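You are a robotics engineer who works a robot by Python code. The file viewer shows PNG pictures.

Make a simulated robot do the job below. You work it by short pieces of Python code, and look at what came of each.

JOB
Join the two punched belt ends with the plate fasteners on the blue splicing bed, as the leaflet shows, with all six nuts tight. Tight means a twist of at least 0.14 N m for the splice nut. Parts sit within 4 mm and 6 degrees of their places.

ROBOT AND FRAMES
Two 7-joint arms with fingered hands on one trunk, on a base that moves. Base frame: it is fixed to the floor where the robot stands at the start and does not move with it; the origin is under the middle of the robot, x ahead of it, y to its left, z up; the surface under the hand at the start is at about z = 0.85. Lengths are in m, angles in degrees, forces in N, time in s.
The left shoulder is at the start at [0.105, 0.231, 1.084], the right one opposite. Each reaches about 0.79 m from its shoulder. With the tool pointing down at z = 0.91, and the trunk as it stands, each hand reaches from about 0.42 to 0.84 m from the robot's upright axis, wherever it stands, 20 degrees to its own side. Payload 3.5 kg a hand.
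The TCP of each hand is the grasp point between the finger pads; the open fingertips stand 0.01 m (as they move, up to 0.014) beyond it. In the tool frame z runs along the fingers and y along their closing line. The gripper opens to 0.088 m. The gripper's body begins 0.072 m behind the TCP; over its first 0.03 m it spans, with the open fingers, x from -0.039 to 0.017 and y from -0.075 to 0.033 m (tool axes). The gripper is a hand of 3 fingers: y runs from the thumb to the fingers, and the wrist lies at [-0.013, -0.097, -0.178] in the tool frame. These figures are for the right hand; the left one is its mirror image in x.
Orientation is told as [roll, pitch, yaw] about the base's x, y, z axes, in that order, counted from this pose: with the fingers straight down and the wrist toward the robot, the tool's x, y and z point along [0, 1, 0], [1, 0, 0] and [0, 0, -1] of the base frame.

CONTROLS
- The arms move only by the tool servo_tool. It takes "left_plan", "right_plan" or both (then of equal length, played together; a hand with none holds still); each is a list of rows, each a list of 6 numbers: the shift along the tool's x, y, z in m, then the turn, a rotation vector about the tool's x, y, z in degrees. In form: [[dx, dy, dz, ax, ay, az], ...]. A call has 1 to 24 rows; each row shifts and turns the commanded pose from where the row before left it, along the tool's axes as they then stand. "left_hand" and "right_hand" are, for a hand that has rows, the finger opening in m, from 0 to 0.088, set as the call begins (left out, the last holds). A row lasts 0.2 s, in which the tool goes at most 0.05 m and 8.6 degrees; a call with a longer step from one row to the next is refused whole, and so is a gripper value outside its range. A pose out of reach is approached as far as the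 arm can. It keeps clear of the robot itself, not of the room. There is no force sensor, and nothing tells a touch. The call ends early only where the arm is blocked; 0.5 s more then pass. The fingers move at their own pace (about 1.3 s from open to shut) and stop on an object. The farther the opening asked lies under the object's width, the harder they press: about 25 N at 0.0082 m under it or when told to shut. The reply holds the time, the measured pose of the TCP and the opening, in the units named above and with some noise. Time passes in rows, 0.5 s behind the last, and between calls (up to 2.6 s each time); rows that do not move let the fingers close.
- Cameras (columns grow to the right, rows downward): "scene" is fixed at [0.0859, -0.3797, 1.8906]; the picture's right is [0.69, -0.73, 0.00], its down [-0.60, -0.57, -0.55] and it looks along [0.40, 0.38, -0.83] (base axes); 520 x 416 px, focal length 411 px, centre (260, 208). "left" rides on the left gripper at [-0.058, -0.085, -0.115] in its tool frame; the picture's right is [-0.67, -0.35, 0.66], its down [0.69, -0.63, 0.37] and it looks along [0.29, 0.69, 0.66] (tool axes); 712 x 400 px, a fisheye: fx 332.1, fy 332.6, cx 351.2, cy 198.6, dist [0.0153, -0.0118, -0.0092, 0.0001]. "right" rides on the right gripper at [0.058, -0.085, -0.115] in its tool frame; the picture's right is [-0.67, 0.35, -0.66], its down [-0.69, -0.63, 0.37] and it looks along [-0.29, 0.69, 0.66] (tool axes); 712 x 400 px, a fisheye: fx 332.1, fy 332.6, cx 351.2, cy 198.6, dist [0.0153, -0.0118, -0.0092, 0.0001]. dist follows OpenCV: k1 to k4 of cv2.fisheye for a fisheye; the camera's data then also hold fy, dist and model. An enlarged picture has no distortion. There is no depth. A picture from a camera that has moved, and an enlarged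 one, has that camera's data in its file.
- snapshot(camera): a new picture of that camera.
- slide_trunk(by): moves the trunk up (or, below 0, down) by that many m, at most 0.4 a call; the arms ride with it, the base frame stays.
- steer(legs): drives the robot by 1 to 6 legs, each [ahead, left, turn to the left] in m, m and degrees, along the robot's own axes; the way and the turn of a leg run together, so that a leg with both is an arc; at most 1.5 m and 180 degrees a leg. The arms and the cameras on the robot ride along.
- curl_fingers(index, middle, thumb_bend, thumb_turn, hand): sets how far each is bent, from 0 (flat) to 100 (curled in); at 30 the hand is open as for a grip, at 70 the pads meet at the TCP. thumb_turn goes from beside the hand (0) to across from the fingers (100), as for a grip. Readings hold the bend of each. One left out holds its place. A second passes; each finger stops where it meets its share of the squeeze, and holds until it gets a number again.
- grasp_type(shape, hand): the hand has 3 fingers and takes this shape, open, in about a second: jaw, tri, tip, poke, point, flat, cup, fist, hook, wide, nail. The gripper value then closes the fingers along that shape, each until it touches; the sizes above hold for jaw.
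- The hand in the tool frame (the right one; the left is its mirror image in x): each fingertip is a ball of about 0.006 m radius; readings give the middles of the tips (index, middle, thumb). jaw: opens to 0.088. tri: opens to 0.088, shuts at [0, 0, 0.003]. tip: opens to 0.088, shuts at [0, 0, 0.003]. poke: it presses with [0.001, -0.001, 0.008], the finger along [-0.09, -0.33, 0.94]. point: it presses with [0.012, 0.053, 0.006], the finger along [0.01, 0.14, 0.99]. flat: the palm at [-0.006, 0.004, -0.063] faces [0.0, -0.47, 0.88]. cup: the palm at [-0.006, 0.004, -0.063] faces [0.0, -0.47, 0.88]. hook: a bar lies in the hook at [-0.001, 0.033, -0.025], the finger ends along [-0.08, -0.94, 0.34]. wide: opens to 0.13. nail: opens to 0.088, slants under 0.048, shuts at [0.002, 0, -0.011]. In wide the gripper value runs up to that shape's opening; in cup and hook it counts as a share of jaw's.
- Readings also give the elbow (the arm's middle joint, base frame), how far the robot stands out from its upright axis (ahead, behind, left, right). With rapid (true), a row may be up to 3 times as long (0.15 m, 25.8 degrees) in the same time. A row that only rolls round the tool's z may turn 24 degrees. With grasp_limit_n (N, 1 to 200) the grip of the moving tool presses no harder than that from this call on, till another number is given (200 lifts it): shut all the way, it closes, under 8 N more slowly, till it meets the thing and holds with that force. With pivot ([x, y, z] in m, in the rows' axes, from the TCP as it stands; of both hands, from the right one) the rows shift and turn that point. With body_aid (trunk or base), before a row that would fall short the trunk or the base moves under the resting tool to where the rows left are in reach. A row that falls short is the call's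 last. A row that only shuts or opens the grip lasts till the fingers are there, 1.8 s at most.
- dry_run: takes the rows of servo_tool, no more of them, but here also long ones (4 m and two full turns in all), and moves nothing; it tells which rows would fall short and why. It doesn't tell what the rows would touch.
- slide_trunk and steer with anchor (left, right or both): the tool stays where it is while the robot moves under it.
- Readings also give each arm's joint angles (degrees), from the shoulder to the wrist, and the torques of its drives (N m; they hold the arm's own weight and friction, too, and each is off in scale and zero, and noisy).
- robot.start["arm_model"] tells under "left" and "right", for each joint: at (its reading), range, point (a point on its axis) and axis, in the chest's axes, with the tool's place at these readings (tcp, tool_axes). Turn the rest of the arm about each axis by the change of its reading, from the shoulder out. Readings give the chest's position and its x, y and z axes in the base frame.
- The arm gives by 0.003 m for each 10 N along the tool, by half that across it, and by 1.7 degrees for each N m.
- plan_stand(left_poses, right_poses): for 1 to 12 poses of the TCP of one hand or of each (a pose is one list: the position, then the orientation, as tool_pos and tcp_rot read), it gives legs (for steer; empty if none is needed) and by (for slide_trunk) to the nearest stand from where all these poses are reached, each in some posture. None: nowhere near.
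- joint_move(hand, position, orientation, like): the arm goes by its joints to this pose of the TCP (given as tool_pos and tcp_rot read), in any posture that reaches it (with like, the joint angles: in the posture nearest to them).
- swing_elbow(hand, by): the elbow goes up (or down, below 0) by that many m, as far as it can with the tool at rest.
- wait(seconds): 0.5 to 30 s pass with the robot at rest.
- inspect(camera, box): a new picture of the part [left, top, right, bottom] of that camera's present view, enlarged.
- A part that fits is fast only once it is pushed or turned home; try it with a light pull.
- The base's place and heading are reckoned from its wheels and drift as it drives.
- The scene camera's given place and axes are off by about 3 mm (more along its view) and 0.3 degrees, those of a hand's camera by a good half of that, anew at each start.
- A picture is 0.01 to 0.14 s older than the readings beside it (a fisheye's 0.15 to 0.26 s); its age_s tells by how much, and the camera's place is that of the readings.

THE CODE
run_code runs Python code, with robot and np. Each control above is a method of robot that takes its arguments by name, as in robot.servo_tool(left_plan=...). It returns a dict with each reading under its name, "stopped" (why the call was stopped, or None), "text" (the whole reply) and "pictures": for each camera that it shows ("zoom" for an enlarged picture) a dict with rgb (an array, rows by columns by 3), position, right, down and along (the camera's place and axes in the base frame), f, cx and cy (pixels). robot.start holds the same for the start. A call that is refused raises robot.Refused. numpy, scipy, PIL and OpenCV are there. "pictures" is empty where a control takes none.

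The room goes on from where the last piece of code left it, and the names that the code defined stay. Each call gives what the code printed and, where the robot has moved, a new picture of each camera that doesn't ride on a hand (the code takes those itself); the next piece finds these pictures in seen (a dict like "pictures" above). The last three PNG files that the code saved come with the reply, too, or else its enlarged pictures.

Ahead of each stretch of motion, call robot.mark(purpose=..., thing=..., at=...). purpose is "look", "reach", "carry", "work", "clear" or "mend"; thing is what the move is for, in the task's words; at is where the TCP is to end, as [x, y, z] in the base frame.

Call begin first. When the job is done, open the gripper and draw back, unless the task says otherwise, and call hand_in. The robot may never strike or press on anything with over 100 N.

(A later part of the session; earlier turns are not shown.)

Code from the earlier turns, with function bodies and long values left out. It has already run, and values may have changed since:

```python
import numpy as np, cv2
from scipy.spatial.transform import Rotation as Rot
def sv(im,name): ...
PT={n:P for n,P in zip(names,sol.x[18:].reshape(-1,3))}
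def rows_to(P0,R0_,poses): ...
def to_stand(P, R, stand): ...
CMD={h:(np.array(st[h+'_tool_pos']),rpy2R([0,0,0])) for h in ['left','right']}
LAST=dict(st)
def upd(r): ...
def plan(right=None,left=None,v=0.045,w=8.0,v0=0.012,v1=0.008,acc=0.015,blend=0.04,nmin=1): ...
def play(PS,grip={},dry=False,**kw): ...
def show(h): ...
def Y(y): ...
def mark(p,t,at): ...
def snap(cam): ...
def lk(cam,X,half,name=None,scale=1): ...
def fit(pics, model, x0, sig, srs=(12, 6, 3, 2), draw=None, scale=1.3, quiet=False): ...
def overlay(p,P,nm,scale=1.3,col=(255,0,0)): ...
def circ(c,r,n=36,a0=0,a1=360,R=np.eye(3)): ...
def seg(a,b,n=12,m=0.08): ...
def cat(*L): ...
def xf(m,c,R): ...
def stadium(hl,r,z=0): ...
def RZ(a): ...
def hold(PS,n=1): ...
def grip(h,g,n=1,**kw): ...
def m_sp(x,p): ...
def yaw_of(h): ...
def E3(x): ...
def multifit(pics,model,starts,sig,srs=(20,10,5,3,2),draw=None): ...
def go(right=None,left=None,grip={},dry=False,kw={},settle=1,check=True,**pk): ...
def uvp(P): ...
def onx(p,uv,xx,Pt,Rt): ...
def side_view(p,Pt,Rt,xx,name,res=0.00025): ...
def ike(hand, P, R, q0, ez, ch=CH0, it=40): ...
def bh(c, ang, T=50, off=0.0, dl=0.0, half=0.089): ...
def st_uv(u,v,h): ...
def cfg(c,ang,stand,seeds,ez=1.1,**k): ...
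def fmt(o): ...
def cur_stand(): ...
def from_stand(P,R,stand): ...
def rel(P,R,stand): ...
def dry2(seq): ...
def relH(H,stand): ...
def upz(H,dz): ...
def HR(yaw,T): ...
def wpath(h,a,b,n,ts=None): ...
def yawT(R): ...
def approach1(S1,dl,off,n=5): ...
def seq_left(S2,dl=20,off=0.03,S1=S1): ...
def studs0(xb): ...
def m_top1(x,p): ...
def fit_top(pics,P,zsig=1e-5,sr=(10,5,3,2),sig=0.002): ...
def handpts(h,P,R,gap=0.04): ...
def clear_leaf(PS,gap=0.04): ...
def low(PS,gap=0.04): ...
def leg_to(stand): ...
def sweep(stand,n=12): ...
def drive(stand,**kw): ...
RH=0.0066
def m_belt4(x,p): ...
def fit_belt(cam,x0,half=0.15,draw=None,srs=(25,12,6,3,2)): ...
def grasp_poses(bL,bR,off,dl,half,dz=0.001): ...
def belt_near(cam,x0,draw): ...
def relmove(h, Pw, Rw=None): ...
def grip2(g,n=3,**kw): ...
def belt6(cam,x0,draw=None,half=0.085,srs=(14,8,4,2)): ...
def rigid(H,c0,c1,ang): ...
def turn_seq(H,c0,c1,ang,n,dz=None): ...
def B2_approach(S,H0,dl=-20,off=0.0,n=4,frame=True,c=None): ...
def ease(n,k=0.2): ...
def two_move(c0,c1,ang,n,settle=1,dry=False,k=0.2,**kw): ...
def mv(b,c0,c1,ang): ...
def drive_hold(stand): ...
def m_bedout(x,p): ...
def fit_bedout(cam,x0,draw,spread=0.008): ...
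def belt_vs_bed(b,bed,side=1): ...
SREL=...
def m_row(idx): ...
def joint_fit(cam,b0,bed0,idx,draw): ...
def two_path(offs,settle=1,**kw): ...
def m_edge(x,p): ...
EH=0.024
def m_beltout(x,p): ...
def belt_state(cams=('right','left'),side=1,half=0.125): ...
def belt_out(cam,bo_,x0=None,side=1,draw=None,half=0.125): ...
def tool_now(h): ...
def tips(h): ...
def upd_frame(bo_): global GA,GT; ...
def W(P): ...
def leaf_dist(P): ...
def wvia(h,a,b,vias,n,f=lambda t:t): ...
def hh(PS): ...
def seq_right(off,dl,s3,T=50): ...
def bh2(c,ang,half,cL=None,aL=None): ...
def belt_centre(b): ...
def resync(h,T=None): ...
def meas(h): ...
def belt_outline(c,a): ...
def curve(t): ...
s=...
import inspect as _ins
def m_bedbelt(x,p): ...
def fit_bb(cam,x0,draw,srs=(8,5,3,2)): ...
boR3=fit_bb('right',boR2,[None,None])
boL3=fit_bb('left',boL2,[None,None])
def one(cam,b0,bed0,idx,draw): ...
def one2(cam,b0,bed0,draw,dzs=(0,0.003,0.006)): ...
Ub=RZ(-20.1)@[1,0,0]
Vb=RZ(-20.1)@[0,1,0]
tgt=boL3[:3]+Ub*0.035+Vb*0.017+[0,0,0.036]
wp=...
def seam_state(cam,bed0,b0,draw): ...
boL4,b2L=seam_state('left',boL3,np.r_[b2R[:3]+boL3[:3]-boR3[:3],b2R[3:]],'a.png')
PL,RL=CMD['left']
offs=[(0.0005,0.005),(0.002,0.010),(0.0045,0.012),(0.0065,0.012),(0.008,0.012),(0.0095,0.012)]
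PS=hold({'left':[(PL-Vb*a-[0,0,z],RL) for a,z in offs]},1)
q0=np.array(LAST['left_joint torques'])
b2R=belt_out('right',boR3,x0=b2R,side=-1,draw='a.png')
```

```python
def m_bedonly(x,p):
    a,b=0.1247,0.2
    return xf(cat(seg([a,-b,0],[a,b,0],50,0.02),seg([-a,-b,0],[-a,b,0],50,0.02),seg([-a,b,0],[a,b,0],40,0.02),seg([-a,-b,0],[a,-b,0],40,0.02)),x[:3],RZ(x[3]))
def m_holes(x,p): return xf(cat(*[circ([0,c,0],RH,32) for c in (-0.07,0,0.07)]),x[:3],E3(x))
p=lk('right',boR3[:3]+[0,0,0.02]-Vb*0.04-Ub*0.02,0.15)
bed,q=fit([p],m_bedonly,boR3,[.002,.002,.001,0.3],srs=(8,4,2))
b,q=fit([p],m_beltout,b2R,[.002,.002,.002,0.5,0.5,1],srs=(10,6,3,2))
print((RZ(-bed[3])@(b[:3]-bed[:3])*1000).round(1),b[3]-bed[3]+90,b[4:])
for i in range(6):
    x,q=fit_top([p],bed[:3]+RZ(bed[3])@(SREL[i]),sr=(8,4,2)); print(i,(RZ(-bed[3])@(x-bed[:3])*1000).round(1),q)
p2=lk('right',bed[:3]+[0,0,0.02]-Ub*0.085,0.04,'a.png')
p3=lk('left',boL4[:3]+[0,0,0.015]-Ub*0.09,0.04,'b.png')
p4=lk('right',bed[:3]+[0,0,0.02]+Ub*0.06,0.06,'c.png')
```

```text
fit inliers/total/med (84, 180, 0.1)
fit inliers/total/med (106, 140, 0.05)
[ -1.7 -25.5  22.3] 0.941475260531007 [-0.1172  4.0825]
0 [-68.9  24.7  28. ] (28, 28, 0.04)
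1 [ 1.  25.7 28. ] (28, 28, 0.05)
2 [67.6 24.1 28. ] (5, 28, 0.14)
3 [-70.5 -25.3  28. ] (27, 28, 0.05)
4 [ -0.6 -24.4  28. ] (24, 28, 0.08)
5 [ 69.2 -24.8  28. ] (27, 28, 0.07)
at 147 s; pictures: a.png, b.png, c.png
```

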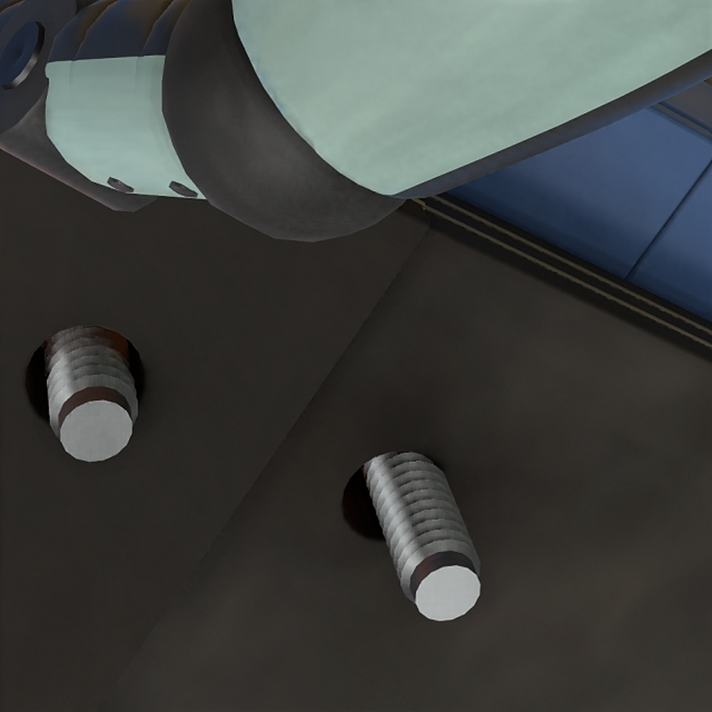

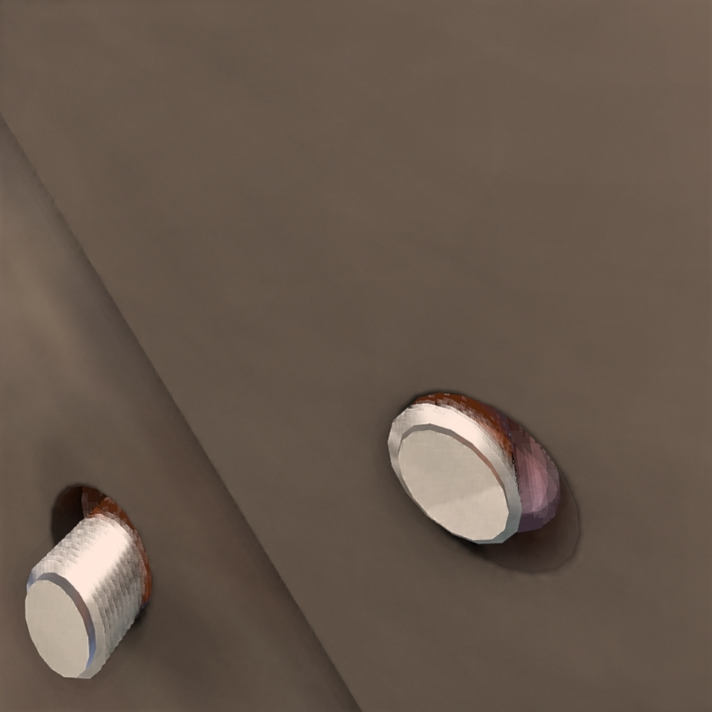

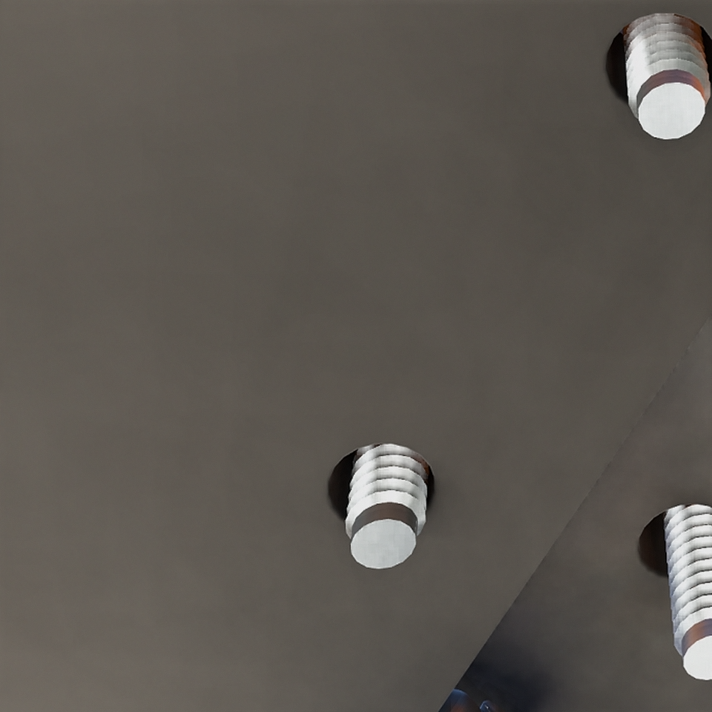

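```python
PL,RL=CMD['left']
offs=[(0.001,0.0005),(0.002,0.0008)]
PS=hold({'left':[(PL-Vb*a-[0,0,z],RL) for a,z in offs]},1)
mark('mend','second belt end',PS['left'][-1][0])
play(PS); show('left'); print(LAST['left_fingertips'],np.array(LAST['left_joint torques'])-q0)
def b2meas(draw='a.png'):
    global b2R
    p=lk('right',boR3[:3]+[0,0,0.02]-Vb*0.04-Ub*0.02,0.15)
    bed,q=fit([p],m_bedonly,boR3,[.002,.002,.001,0.3],srs=(8,4,2))
    flat=np.r_[b2R[:2],bed[2]+0.012,b2R[3],0,0]
    b,q=multifit([p],m_beltout,[b2R,flat,(flat+b2R)/2],[.002,.002,.002,0.5,0.5,1],srs=(10,6,3,2),draw=[draw]); b2R=b
    print((RZ(-bed[3])@(b[:3]-bed[:3])*1000).round(1),b[3]-bed[3]+90,b[4:])
    for i in range(6):
        x,q=fit_top([p],bed[:3]+RZ(bed[3])@(SREL[i]),sr=(8,4,2)); print(i,(RZ(-bed[3])@(x-bed[:3])*1000).round(1),q)
b2meas()
```

```text
left t 147.4 [0.5815, 0.1937, 0.9026] [0.4, 0.7, -20.5] gap 0.0001 err [-0.8  2.   2.9] [ 0.56  0.49 -0.26]
[[-0.0052, -0.0029, 0.0016], [0.0096, 0.0, 0.0032], [0.0012, 0.0, -0.0007]] [-0.62  0.71  0.27  0.83 -0.09  0.03 -0.01]
fit inliers/total/med (88, 180, 0.16)
fit inliers/total/med (111, 140, 0.09)
[ -1.9 -24.8  12.8] 0.42625253455366874 [-0.5303 -0.1652]
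0 [-69.1  24.6  28. ] (26, 28, 0.05)
1 [ 0.8 25.3 28. ] (27, 28, 0.07)
2 [70.9 27.1 28. ] (9, 28, 0.3)
3 [-70.6 -25.5  28. ] (22, 28, 0.08)
4 [ -0.8 -24.7  28. ] (25, 28, 0.15)
5 [ 68.9 -24.8  28. ] (25, 28, 0.11)
at 147 s; pictures: scene, a.png
```

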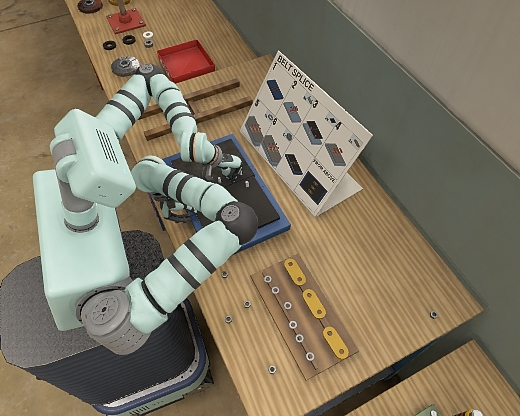

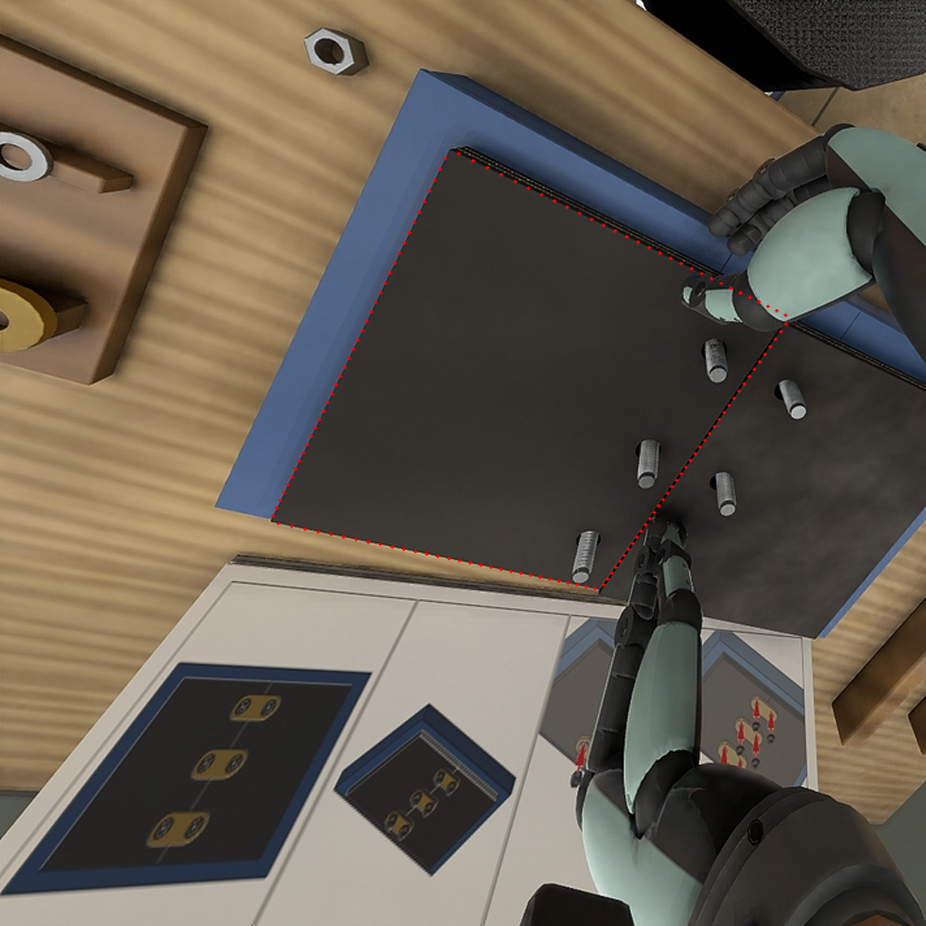

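```python
p2=lk('right',boR3[:3]+[0,0,0.012]-Ub*0.095-Vb*0.02,0.06,'a.png')
p3=lk('left',boL4[:3]+[0,0,0.012]-Ub*0.09,0.04,'b.png')
p4=lk('right',boR3[:3]+[0,0,0.012]-Ub*0.1-Vb*0.13,0.05,'c.png')
def m_belt3(x,p):
    e=EH
    L=[seg([0.17-e,-0.105,0],[0.17-e,0.105,0],40,0.02),seg([-e,-0.105,0],[0.17-e,-0.105,0],30,0.02),seg([-e,0.105,0],[0.17-e,0.105,0],30,0.02)]+[circ([0,c,0],RH,24) for c in (-0.07,0,0.07)]
    return xf(cat(*L),x[:3],E3(x))
p=lk('right',boR3[:3]+[0,0,0.02]-Vb*0.04-Ub*0.02,0.15)
bed,q=fit([p],m_bedonly,boR3,[.002,.002,.001,0.3],srs=(8,4,2))
b,q=fit([p],m_belt3,np.r_[b2R[:2],bed[2]+0.012,b2R[3],0,0],[.002,.002,.002,0.5,0.5,1],srs=(6,3,2))
print((RZ(-bed[3])@(b[:3]-bed[:3])*1000).round(1),b[3]-bed[3]+90,b[4:])
```

```text
fit inliers/total/med (85, 180, 0.14)
fit inliers/total/med (115, 172, 0.09)
[ -1.2 -25.7  11.7] 0.6396314538837515 [-0.0625  0.0608]
at 151 s; pictures: a.png, b.png, c.png
```

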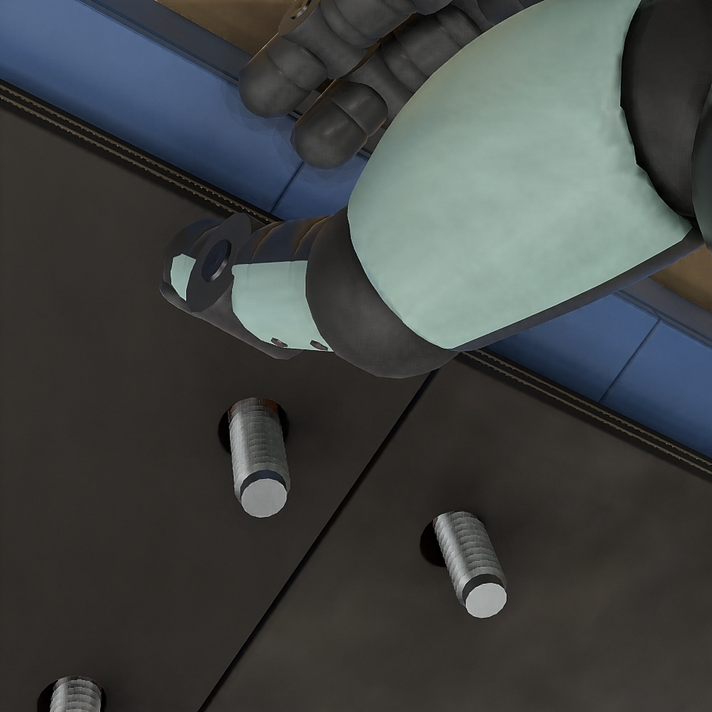

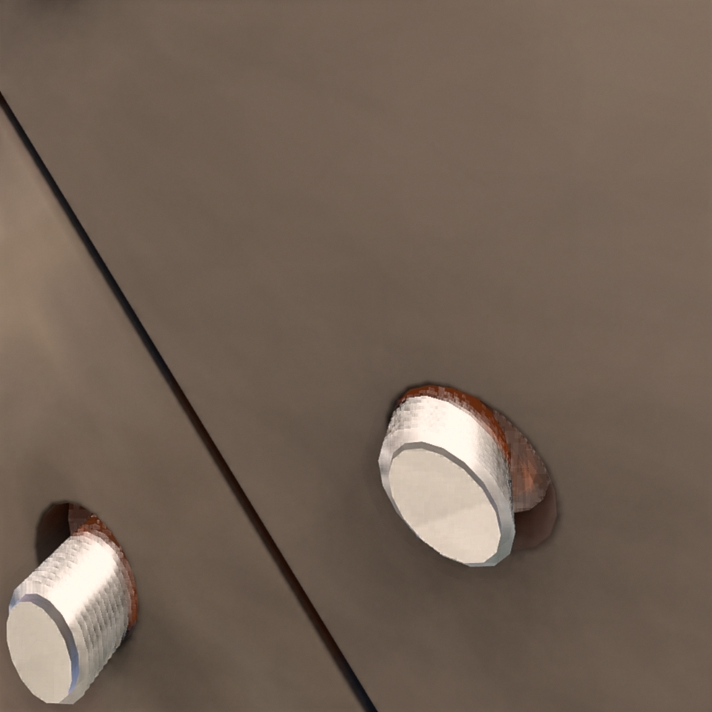

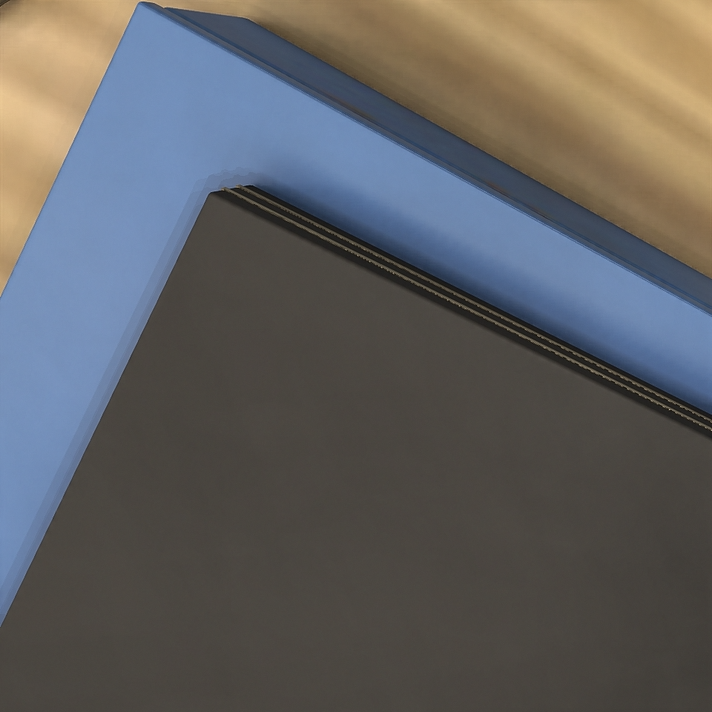

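```python
print(PT); print(GA,GT,cur_stand())
```

```text
{'P3fl': array([0.6493, 0.2127, 0.8797]), 'P3fr': array([0.6197, 0.132 , 0.8796]), 'P3nr': array([0.5855, 0.1445, 0.8796]), 'P3nl': array([0.6151, 0.225 , 0.8796]), 'P2fl': array([0.5835, 0.2364, 0.8796]), 'P2fr': array([0.5539, 0.1559, 0.8796]), 'P2nr': array([0.5197, 0.1686, 0.8796]), 'P2nl': array([0.5493, 0.249 , 0.8795]), 'P1fl': array([0.5178, 0.2606, 0.8797]), 'P1fr': array([0.4882, 0.1798, 0.8795]), 'P1nr': array([0.454 , 0.1925, 0.8795]), 'P1nl': array([0.4835, 0.273 , 0.8796]), 'A1': array([ 0.7476, -0.1613,  0.8812]), 'A2': array([ 0.7463, -0.2113,  0.8812]), 'B1': array([ 0.6099, -0.1601,  0.8812]), 'B2': array([ 0.6097, -0.2101,  0.8812]), 'C1': array([ 0.5984, -0.3391,  0.8813]), 'N5': array([ 0.6592, -0.4648,  0.8575]), 'N1': array([0.3681, 0.0084, 0.8574]), 'N2': array([ 0.3498, -0.0951,  0.8574]), 'N3': array([ 0.2883, -0.0884,  0.8575]), 'N4': array([ 0.2742, -0.252 ,  0.8574]), 'W1': array([ 0.4341, -0.0898,  0.8686]), 'W2': array([ 0.4247, -0.1258,  0.8686]), 'W3': array([ 0.4177, -0.1755,  0.8612]), 'W4': array([ 0.387 , -0.2193,  0.8686]), 'W5': array([ 0.3721, -0.2532,  0.8686]), 'W6': array([ 0.3565, -0.2996,  0.8686]), 'T1a': array([ 0.508 , -0.1061,  0.8711]), 'T1b': array([ 0.4908, -0.153 ,  0.8711]), 'T2a': array([ 0.474 , -0.1999,  0.8711]), 'T2b': array([ 0.4567, -0.2468,  0.8711]), 'T3a': array([ 0.4324, -0.3002,  0.8711]), 'T3b': array([ 0.4173, -0.3478,  0.871 ]), 'Brd_nl': array([ 0.4139, -0.0454,  0.8577]), 'Brd_nr': array([ 0.3115, -0.3265,  0.8568]), 'Bed_nr': array([0.3663, 0.057 , 0.8795]), 'Bed_nl': array([0.5029, 0.433 , 0.8796]), 'E1h3': array([0.5585, 0.5432, 0.8855]), 'E1nr': array([0.5229, 0.5176, 0.8855]), 'Bed_fl': array([0.7369, 0.3477, 0.8796]), 'Leaf_bl': array([0.7761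, 0.3558, 0.856 ]), 'E2h1': array([0.8131, 0.5992, 0.8855]), 'E2fl': array([0.9607, 0.582 , 0.8855]), 'N6': array([0.6723, 0.4767, 0.8574]), 'Tray_nr': array([0.8604, 0.8389, 0.7688]), 'Tray_fr': array([1.0221, 0.7526, 0.7886]), 'E2h2': array([0.7891, 0.5334, 0.8855]), 'E2h3': array([0.765 , 0.4678, 0.8855]), 'E2nl': array([0.8026, 0.6392, 0.8855]), 'E2nr': array([0.7299, 0.4421, 0.8854]), 'E1fl': array([0.7552, 0.6576, 0.8855]), 'E1fr': array([0.6825, 0.4595, 0.8855]), 'C2': array([ 0.5614, -0.3727,  0.8812])}
-0.0723391605022563 [-0.0063 -0.0001  0.    ] (0.0885, 0.2506, -25.4)
at 151 s; pictures: none, as the robot has not moved
```

```python
upd_frame(boR3)
S1=st_uv(-0.07,0.39,0); S1=tuple(W([S1[0],S1[1],0])[:2])+(S1[2]+GA,)
print(S1)
def atS(x,y,z,yaw,T=0,stand=None):  # robot-relative pose -> present base frame
    return from_stand(np.array([x,y,z]),HR(yaw,T),stand or cur_stand())
T1c=W((PT['T1a']+PT['T1b'])/2); r=to_stand(T1c,np.eye(3),S1)[0]; print('T1 rel',r)
PL,RL=CMD['left']; PR,RR=CMD['right']
wl=[(PL+[0,0,0.045]+Vb*0.004,RL),(PL+[0,0,0.09]+Vb*0.07,HR(-35,0)),atS(0.47,0.27,1.0,-65)]
wr=[(PR+[0,0,0.05]-Ub*0.004,HR(145,48)),(PR+[0,0,0.10]+Ub*0.03-Vb*0.09,HR(115,28)),(PR+[0,0,0.11]+Ub*0.11-Vb*0.24,HR(45,5)),atS(r[0],r[1],0.96,0)]
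PS=hold(plan(wr,wl,v=0.045,w=8.3),1); print(len(PS['right']),hh(PS),clear_leaf(PS,0.05))
play(PS,dry=True)
for (P,R),(P2,R2) in zip(PS['right'],PS['left']): print(uvp(P),np.round(yawT(R)),uvp(P2),np.round(yawT(R2)),round(hh({'right':[(P,R)],'left':[(P2,R2)]}),3))
```

```text
(np.float64(0.061635457586757744), np.float64(0.38909937021200836), np.float64(-20.322151689900622))
T1 rel [ 0.5836 -0.3411  0.8711]
25 0.019695208224437044 {'right': 0.243, 'left': 0.117}
25 rows: ['every row is in reach']
[0.3214 0.3145 0.9229] [145.  49.] [0.4815 0.3812 0.9088] [-20.   0.] 0.02
[0.3236 0.3035 0.953 ] [141.  46.] [0.4815 0.3828 0.919 ] [-20.   0.] 0.02
[0.3306 0.2834 0.9709] [135.  41.] [0.4815 0.3869 0.932 ] [-21.   0.] 0.021
[0.3384 0.2627 0.9825] [128.  36.] [0.4816 0.3949 0.9469] [-23.   0.] 0.03
[0.3464 0.2421 0.9929] [120.  32.] [0.4816 0.4082 0.9618] [-25.   0.] 0.045
[0.355  0.2225 1.    ] [113.  28.] [0.4817 0.424  0.9734] [-29.   0.] 0.081
[0.3638 0.2041 1.0042] [105.  25.] [0.482  0.435  0.9803] [-33.   0.] 0.111
[0.3728 0.1867 1.006 ] [97. 23.] [0.4824 0.443  0.9849] [-37.   0.] 0.139
[0.3819 0.1697 1.0071] [89. 20.] [0.4829 0.4493 0.9883] [-41.   0.] 0.169
[0.3909 0.1527 1.0083] [81. 17.] [0.4834 0.4544 0.9907] [-45.   0.] 0.201
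[0.3999 0.1357 1.0094] [73. 15.] [0.484  0.4587 0.9925] [-48.   0.] 0.235
[0.4089 0.1187 1.0105] [65. 12.] [0.4846 0.4624 0.9938] [-52.   0.] 0.264
[0.4181 0.1015 1.0115] [57.  9.] [0.4852 0.4656 0.9947] [-56.   0.] 0.282
[0.428  0.083  1.0112] [49.  7.] [0.4859 0.4684 0.9954] [-60.   0.] 0.303
[0.4391 0.0627 1.0091] [41.  5.] [0.4865 0.4712 0.9959] [-64.   0.] 0.328
[0.4517 0.04   1.0043] [33.  4.] [0.4872 0.4739 0.9965] [-68.   0.] 0.356
[0.4651 0.0161 0.9981] [25.  4.] [0.4878 0.4767 0.9971] [-72.   0.] 0.383
[ 0.4785 -0.0079  0.9918] [16.  3.] [0.4885 0.4794 0.9977] [-75.   0.] 0.411
[ 0.4919 -0.0318  0.9855] [8. 3.] [0.4891 0.4822 0.9983] [-79.   0.] 0.44
[ 0.5053 -0.0558  0.9792] [-0.  2.] [0.4897 0.4846 0.9988] [-83.   0.] 0.456
[ 0.5188 -0.0798  0.9729] [-8.  1.] [0.4902 0.4866 0.9992] [-85.   0.] 0.463
[ 0.5318 -0.103   0.9668] [-16.   1.] [0.4905 0.4882 0.9996] [-88.   0.] 0.471
[ 0.5412 -0.1197  0.9624] [-22.   0.] [0.4908 0.4894 0.9998] [-89.   0.] 0.476
[ 0.5464 -0.129   0.96  ] [-25.   0.] [0.491  0.4901 1.    ] [-90.   0.] 0.48
[ 0.5464 -0.129   0.96  ] [-25.   0.] [0.491  0.4901 1.    ] [-90.   0.] 0.48
at 153 s; pictures: scene
```

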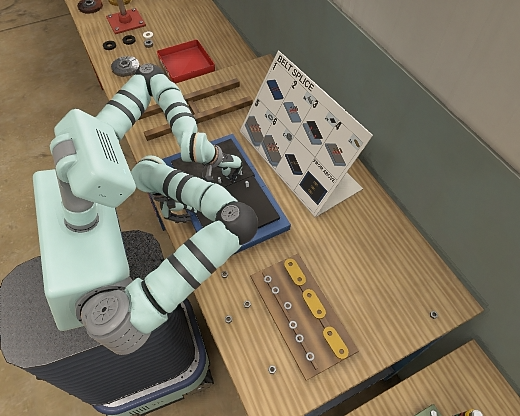

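```python
A=plan(None,wl,v=0.035,w=7)['left']; B=plan(wr,None,v=0.047,w=8.5,v0=0.008)['right']
n=max(len(A),len(B)); PS={'left':A+[A[-1]]*(n-len(A)),'right':B+[B[-1]]*(n-len(B))}
print(len(A),len(B),hh(PS)); r=play(PS,dry=True)
assert 'short' not in r['text'] and hh(PS)>0.015
mark('clear','second belt end',PS['right'][-1][0])
play(PS); show('left'); show('right')
print(LAST['left_joint angles'],LAST['right_joint angles'])
mark('reach','top plate',[T1c[0],T1c[1],0.96])
drive(S1)
print(LAST['chest position'],LAST['trunk travel left (down, up)'])
```

```text
13 24 0.019410201330641558
24 rows: ['every row is in reach']
left t 160.8 [0.629, 0.2895, 1.0027] [-0.6, 0.6, -90.7] gap 0.0001 err [ 3.  -2.5  3.6] [ 0.67  0.7  -0.31]
right t 160.8 [0.4657, -0.3054, 0.9665] [-0.5, -0.4, -25.5] gap 0.0202 err [-4.   1.9  6.5] [-0.6  -0.23 -0.16]
[73.7, 95.9, -42.8, 111.8, 144.8, -78.5, -6.6] [93.2, 91.5, -71.7, 106.5, 97.7, -70.7, 63.1]
stand (0.0651, 0.3877, -20.6) wanted [  0.0616   0.3891 -20.3222]
left t 162.8 [0.5984, 0.478, 1.0023] [-0.4, 0.7, -85.6] gap 0.0001 err [0.7 1.8 2. ] [0.84 0.59 0.01]
right t 162.8 [0.4885, -0.1318, 0.9665] [-0.5, -0.5, -20.3] gap 0.0202 err [-2.   4.4  7.1] [-0.57 -0.27  0.23]
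[0.1066, 0.3728, 1.0686] [-0.151, 0.303]
at 163 s; pictures: scene
```

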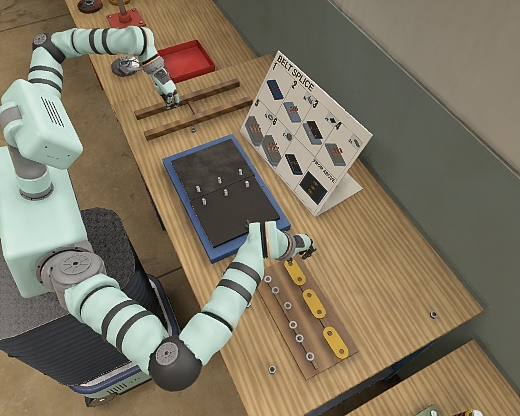

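```python
for h in ('left','right'):
    P,R=tool_now(h); CMD[h]=(P,Y(yaw_of(R))); show(h)
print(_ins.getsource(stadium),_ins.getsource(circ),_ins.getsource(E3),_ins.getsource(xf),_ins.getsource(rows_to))
pT=lk('right',T1c,0.075,'a.png')
pL=lk('left',boL4[:3]+[0,0,0.02],0.12,'b.png')
s=snap('right'); sv(s['rgb'],'c.png')
```

```text
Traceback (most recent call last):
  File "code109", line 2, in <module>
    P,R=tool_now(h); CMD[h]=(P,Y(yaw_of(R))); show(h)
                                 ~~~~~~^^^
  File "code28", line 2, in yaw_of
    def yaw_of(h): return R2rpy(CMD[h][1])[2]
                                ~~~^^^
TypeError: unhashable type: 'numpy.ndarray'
at 165 s; pictures: none, as the robot has not moved
```

```python
for h in ('left','right'):
    resync(h,0); show(h)
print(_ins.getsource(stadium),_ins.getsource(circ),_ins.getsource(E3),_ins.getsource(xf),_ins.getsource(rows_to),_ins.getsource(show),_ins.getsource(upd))
pT=lk('right',T1c,0.075,'a.png')
pL=lk('left',boL4[:3]+[0,0,0.02],0.12,'b.png')
s=snap('right'); sv(s['rgb'],'c.png')
```

```text
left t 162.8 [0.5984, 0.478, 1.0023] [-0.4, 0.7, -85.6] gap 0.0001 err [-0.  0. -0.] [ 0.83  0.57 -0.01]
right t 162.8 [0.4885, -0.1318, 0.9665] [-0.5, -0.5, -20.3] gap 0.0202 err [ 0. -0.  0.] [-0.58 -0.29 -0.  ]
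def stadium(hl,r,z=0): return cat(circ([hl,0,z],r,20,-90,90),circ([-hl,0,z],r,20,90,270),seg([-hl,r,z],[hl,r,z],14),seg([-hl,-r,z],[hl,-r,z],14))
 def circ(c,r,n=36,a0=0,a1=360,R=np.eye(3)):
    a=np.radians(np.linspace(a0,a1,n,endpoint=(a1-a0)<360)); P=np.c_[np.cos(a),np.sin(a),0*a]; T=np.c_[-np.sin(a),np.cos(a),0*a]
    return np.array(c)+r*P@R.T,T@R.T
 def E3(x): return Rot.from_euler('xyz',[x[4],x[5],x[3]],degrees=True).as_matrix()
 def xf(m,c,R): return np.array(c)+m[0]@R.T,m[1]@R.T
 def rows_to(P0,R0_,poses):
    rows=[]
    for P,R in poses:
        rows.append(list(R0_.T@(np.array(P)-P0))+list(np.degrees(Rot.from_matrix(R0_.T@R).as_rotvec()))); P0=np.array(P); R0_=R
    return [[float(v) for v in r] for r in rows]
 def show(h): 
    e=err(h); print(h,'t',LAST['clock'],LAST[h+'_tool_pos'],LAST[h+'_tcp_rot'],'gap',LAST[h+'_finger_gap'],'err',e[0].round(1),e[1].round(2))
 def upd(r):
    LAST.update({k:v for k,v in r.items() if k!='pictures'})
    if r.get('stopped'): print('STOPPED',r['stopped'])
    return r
at 168 s; pictures: a.png, b.png, c.png
```

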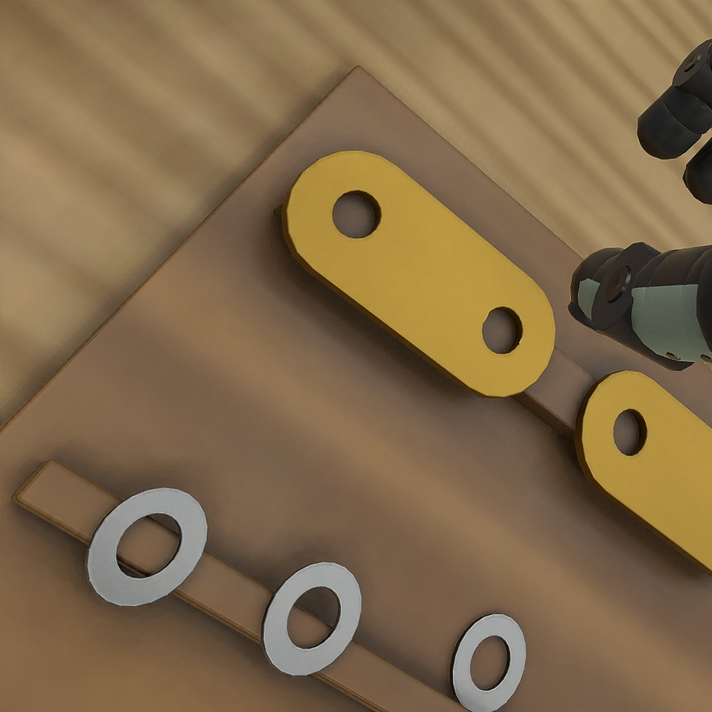

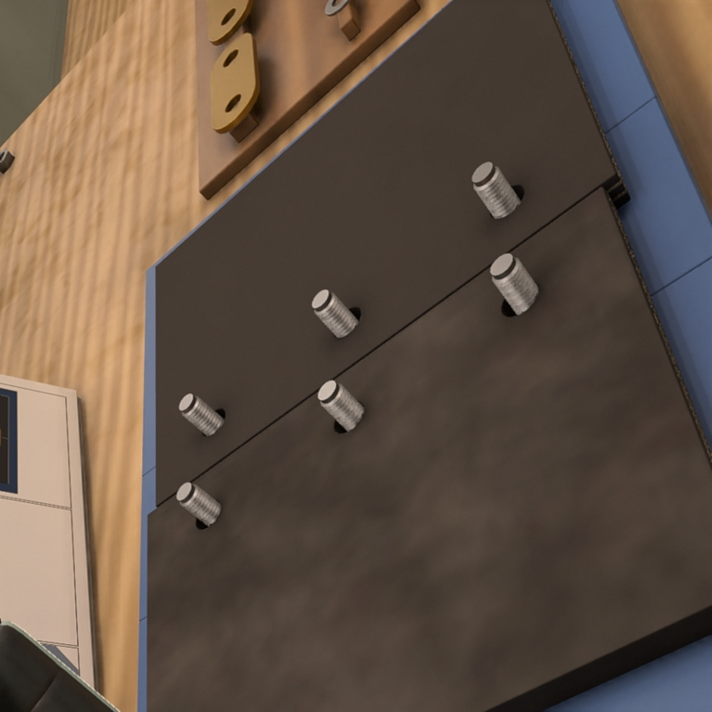

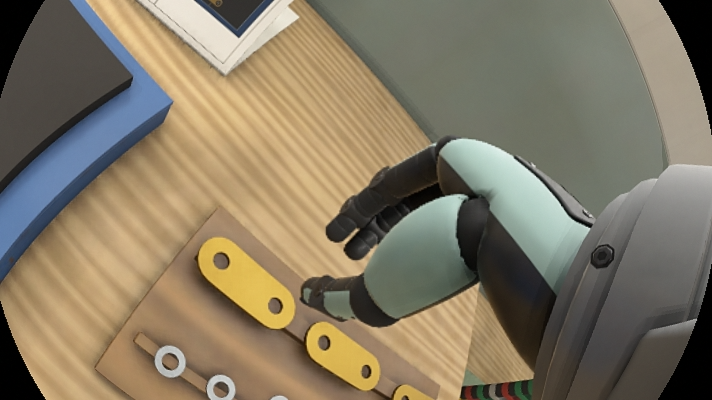

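```python
TPR,TPH=0.0165,0.0058
def m_tp(x,p):
    r=x[6] if len(x)>6 else TPR; rh=x[7] if len(x)>7 else TPH
    return xf(cat(stadium(0.025,r),circ([0.025,0,0],rh,28),circ([-0.025,0,0],rh,28)),x[:3],E3(x))
def angof(a,b): d=np.array(a)-b; return np.degrees(np.arctan2(d[1],d[0]))
a0=angof(PT['T1a'],PT['T1b'])
starts=[np.r_[T1c+[dx,dy,0],a0,0,0,TPR,TPH] for dx in (-0.005,0,0.005) for dy in (-0.005,0,0.005)]
x,q=multifit([pT],m_tp,starts,[.004,.004,.002,2,0.3,0.3,0.001,0.001],srs=(16,8,4,2),draw=['a.png']); print(x,T1c,a0)
TPR,TPH=x[6],x[7]; xT=x[:6]
# bed with both belts, in the left camera
def m_bed2(x,p):
    a,b=0.1247,0.2; e=EH
    A=cat(seg([a,-b,0],[a,b,0],50,0.02),seg([-a,-b,0],[-a,b,0],50,0.02),seg([-a,b,0],[a,b,0],40,0.02))
    B=cat(seg([0.17-e,-0.105,0],[0.17-e,0.105,0],40,0.02),seg([-e,-0.105,0],[0.17-e,-0.105,0],30,0.02),seg([-e,0.105,0],[0.17-e,0.105,0],30,0.02))
    return xf(cat(A,xf(B,np.array([0.0028,0.024,0.012]),RZ(90.92)),xf(B,np.array([-0.0012,-0.0257,0.012]),RZ(-89.36))),x[:3],RZ(x[3]))
SREL=np.array([[-0.0691,0.0246,0.028],[0.0008,0.0254,0.028],[0.0706,0.0253,0.028],[-0.0706,-0.0254,0.028],[-0.0008,-0.0246,0.028],[0.069,-0.0247,0.028]])
starts=[np.r_[boL4[:3]+[dx,dy,0],-20] for dx in (-0.006,0,0.006) for dy in (-0.006,0,0.006)]
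xl,q=multifit([pL],m_row(range(6)),starts,[.005,.005,.002,1],srs=(16,8,4,2),draw=['b.png']); print(xl)
for i in range(6):
    x,q=fit_top([pL],xl[:3]+RZ(xl[3])@(SREL[i]),sr=(4,2)); print(i,(RZ(-xl[3])@(x-xl[:3])*1000).round(1),q)
print(LAST['right_fingertips'])
```

```text
fit inliers/total/med (114, 124, 0.12)
[ 0.4938 -0.1329  0.8711 70.1238 -0.6165 -0.0592  0.0167  0.0061] [ 0.4905 -0.1335  0.8711] 69.87936825597949
fit inliers/total/med (123, 144, 0.11)
[  0.5478   0.1988   0.8798 -19.9151]
0 [-69.1  24.4  28. ] (22, 28, 0.11)
1 [ 0.8 25.3 28. ] (26, 28, 0.15)
2 [70.7 25.2 28. ] (27, 28, 0.14)
3 [-70.6 -25.3  28. ] (26, 28, 0.11)
4 [ -0.9 -24.4  28. ] (27, 28, 0.1)
5 [ 69.  -24.6  28. ] (27, 28, 0.14)
[[0.005, 0.0172, 0.0028], [-0.0086, 0.0168, 0.003], [0.0002, -0.0169, 0.0031]]
at 168 s; pictures: a.png, b.png
```

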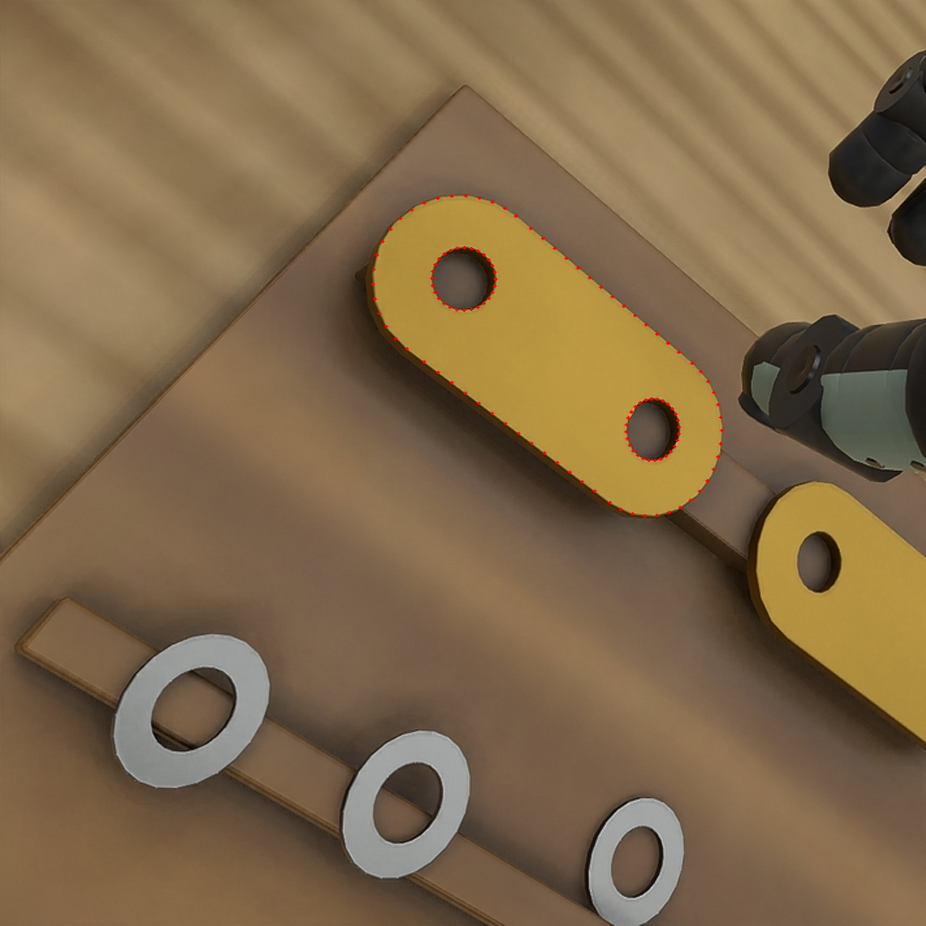

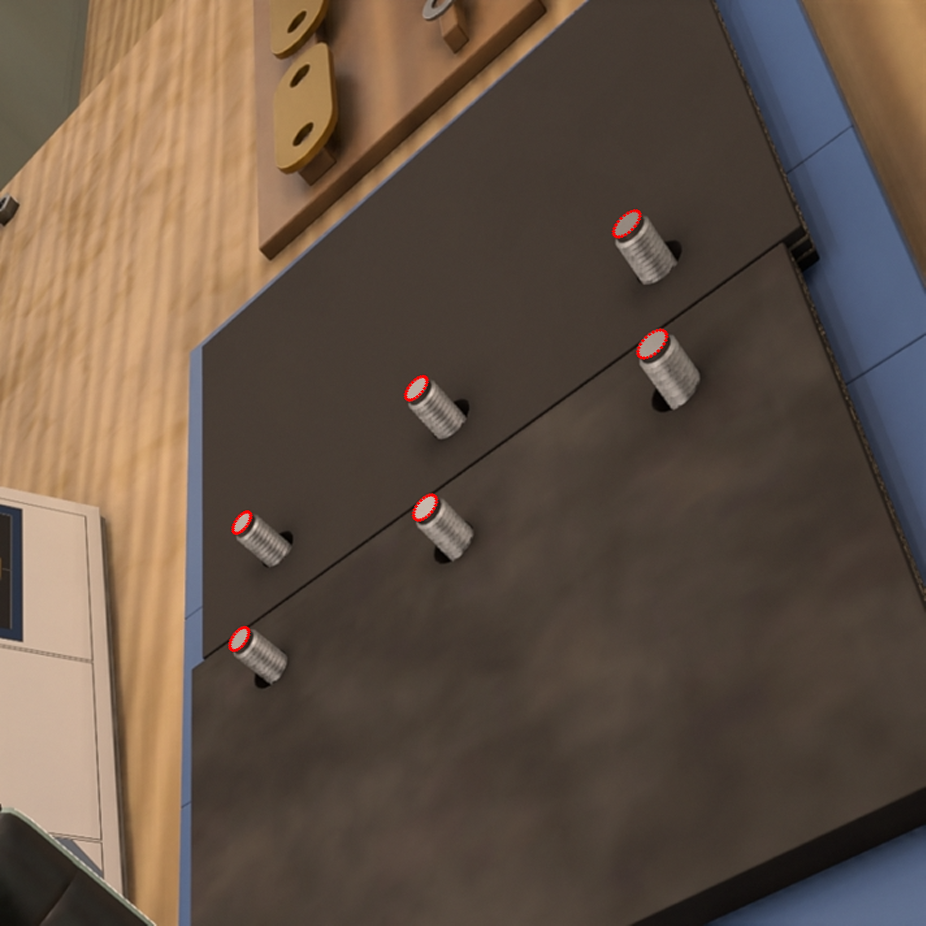

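```python
bedL=xl.copy()
def tp_reach_pose(x):
    R=Y(x[3]-90); return np.array([x[0],x[1],x[2]+0.0015])+R@[0.001,0,0],R
Pg,Rg=tp_reach_pose(xT)
mark('reach','top plate',Pg)
go(right=[(Pg+[0,0,0.04],Rg),(Pg,Rg)],grip={'right':0.048},v=0.025,v1=0.004,acc=0.008,blend=0.02,settle=0)
def tp_meas(x0,draw=None,half=0.06,sig=(.003,.003,.002,2,2,2),srs=(14,8,4,2)):
    p=lk('right',x0[:3],half); x,q=fit([p],m_tp,x0,sig,srs=srs,draw=[draw])
    t=(tips('right')-x[:3])@E3(x); print('plate',x,'tips in plate frame',(t*1000).round(1).tolist()); return x,p
xT,p=tp_meas(xT,'a.png')
```

```text
right t 169.5 [0.4938, -0.1322, 0.8717] [-0.4, -0.1, -19.9] gap 0.0467 err [ 1.2 -1.  -2. ] [-0.43 -0.1  -0.01]
fit inliers/total/med (58, 124, 0.19)
plate [ 0.4948 -0.1333  0.8693 69.6231 -0.9053  0.6194] tips in plate frame [[6.2, -30.4, -1.0], [-9.0, -30.5, -2.1], [0.4, 29.3, -1.4]]
at 171 s; pictures: scene, a.png
```

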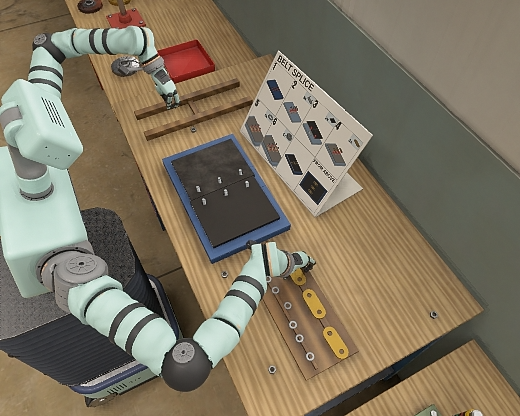

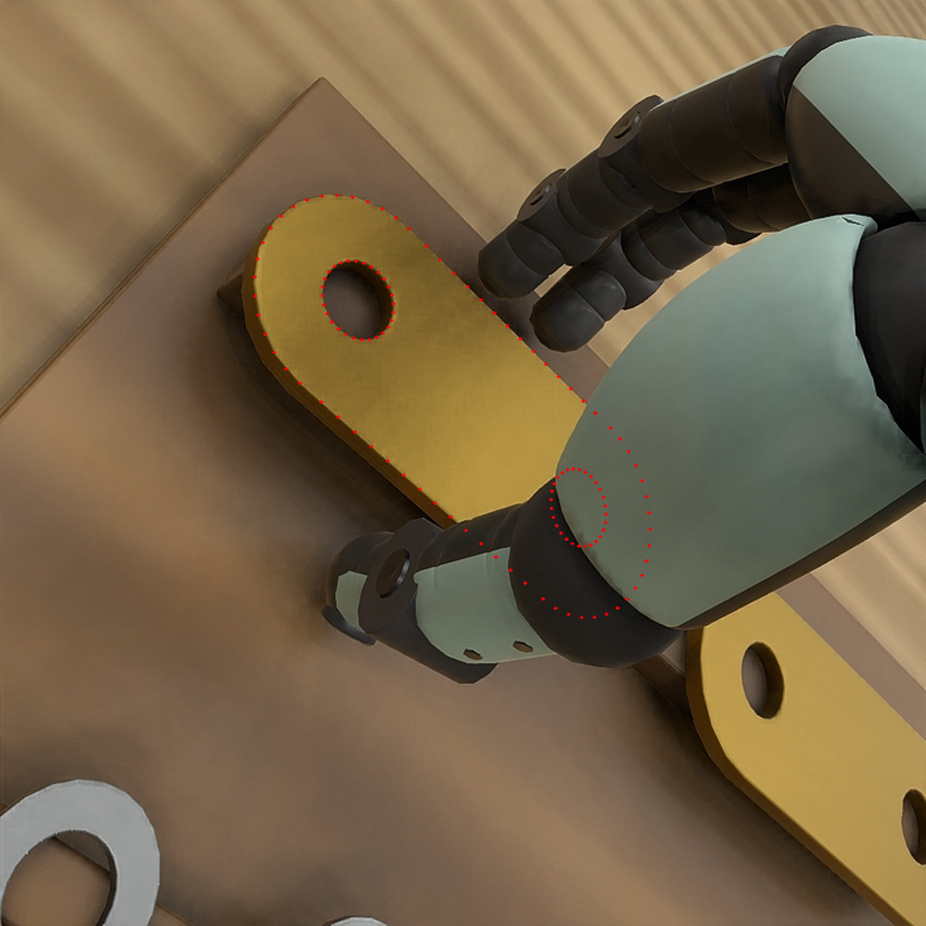

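```python
grip('right',0.0,n=1,grasp_limit_n=8)
P0,R0=CMD['right']
mark('carry','top plate',P0+[0,0,0.03])
go(right=[(P0+[0,0,0.03],R0)],v=0.015,v0=0.005,acc=0.006,settle=0)
xT,p=tp_meas(xT+[0,0,0.03,0,0,0],'a.png',sig=(.003,.003,.003,2,4,4),srs=(25,14,8,4,2))
print(LAST['right_fingertips'])
```

```text
right t 174.1 [0.4937, -0.1324, 0.872] [-0.5, -0.2, -19.9] gap 0.0283 err [ 1.2 -1.1 -1.7] [-0.47 -0.12 -0.01]
[56.0, 56.0, 57.0, 100.0] [[0.0054, 0.0215, 0.004], [-0.0105, 0.0207, 0.0032], [0.0002, -0.0206, 0.0032]]
right t 175.2 [0.4942, -0.1316, 0.9006] [-0.5, -0.2, -19.8] gap 0.0291 err [ 1.2  0.2 -2.3] [-0.37 -0.09 -0.01]
fit inliers/total/med (42, 124, 0.36)
plate [ 0.4906 -0.1286  0.906  66.6946  2.5995  3.2448] tips in plate frame [[5.4, -26.1, -7.3], [-9.6, -27.5, -8.1], [-1.4, 14.3, -9.7]]
[[0.0046, 0.0202, 0.0031], [-0.0105, 0.0207, 0.0032], [0.0002, -0.0206, 0.0032]]
at 177 s; pictures: scene, a.png
```

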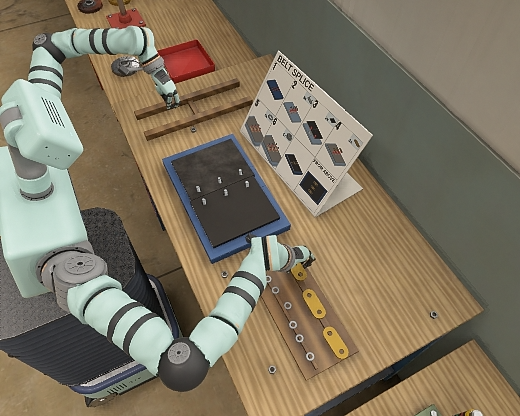

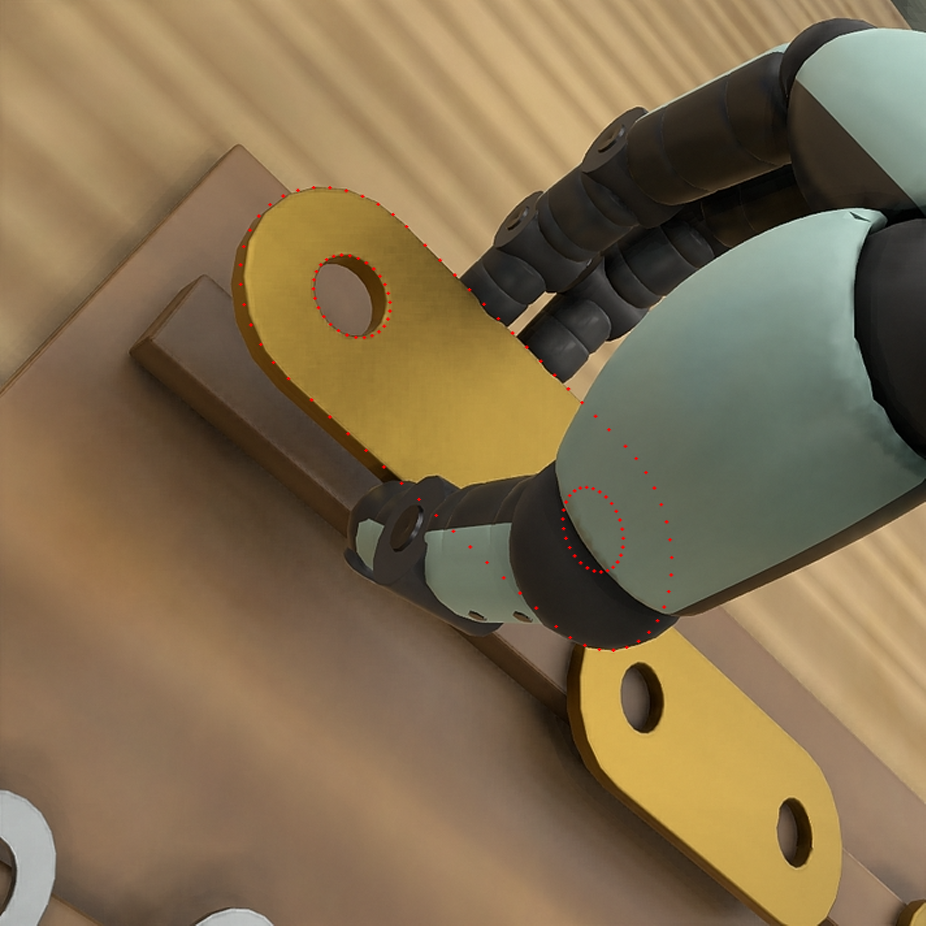

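```python
def to_tool(x,h='right'):
    P,R=tool_now(h); return R.T@(x[:3]-P),R.T@E3(x)
def from_tool(c,Rr,P,R):
    e=Rot.from_matrix(R@Rr).as_euler('xyz',degrees=True); return np.r_[P+R@c,e[2],e[0],e[1]]
RT0=np.array([[1,0,0],[0,-1,0],[0,0,-1.]])
def tp_inhand(draw=None,c0=(-0.001,0,0.0015),R0_=RT0):
    P,R=tool_now('right'); p=lk('right',P+R@[0.01,0,0],0.05)
    starts=[from_tool(np.array(c0)+[dx,0,dz],R0_,P,R) for dx in (-0.001,0.001) for dz in (-0.002,0,0.002)]
    x,q=multifit([p],m_tp,starts,[.002,.002,.002,1.5,3,3],srs=(10,6,3,2),draw=[draw])
    c,Rr=R.T@(x[:3]-P),R.T@E3(x)
    print('plate',x,'in tool',(c*1000).round(1),'tips',((tips('right')-x[:3])@E3(x)*1000).round(1).tolist()); return x,c,Rr
xT,cT,RT=tp_inhand('a.png')
```

```text
fit inliers/total/med (57, 124, 0.18)
plate [ 0.4951 -0.1316  0.8992 71.2484 -1.0823 -1.0245] in tool [-0.1 -0.5  1.1] tips [[4.2, -20.7, -2.4], [-10.9, -20.9, -2.2], [0.7, 20.2, -1.8]]
at 180 s; pictures: a.png
```

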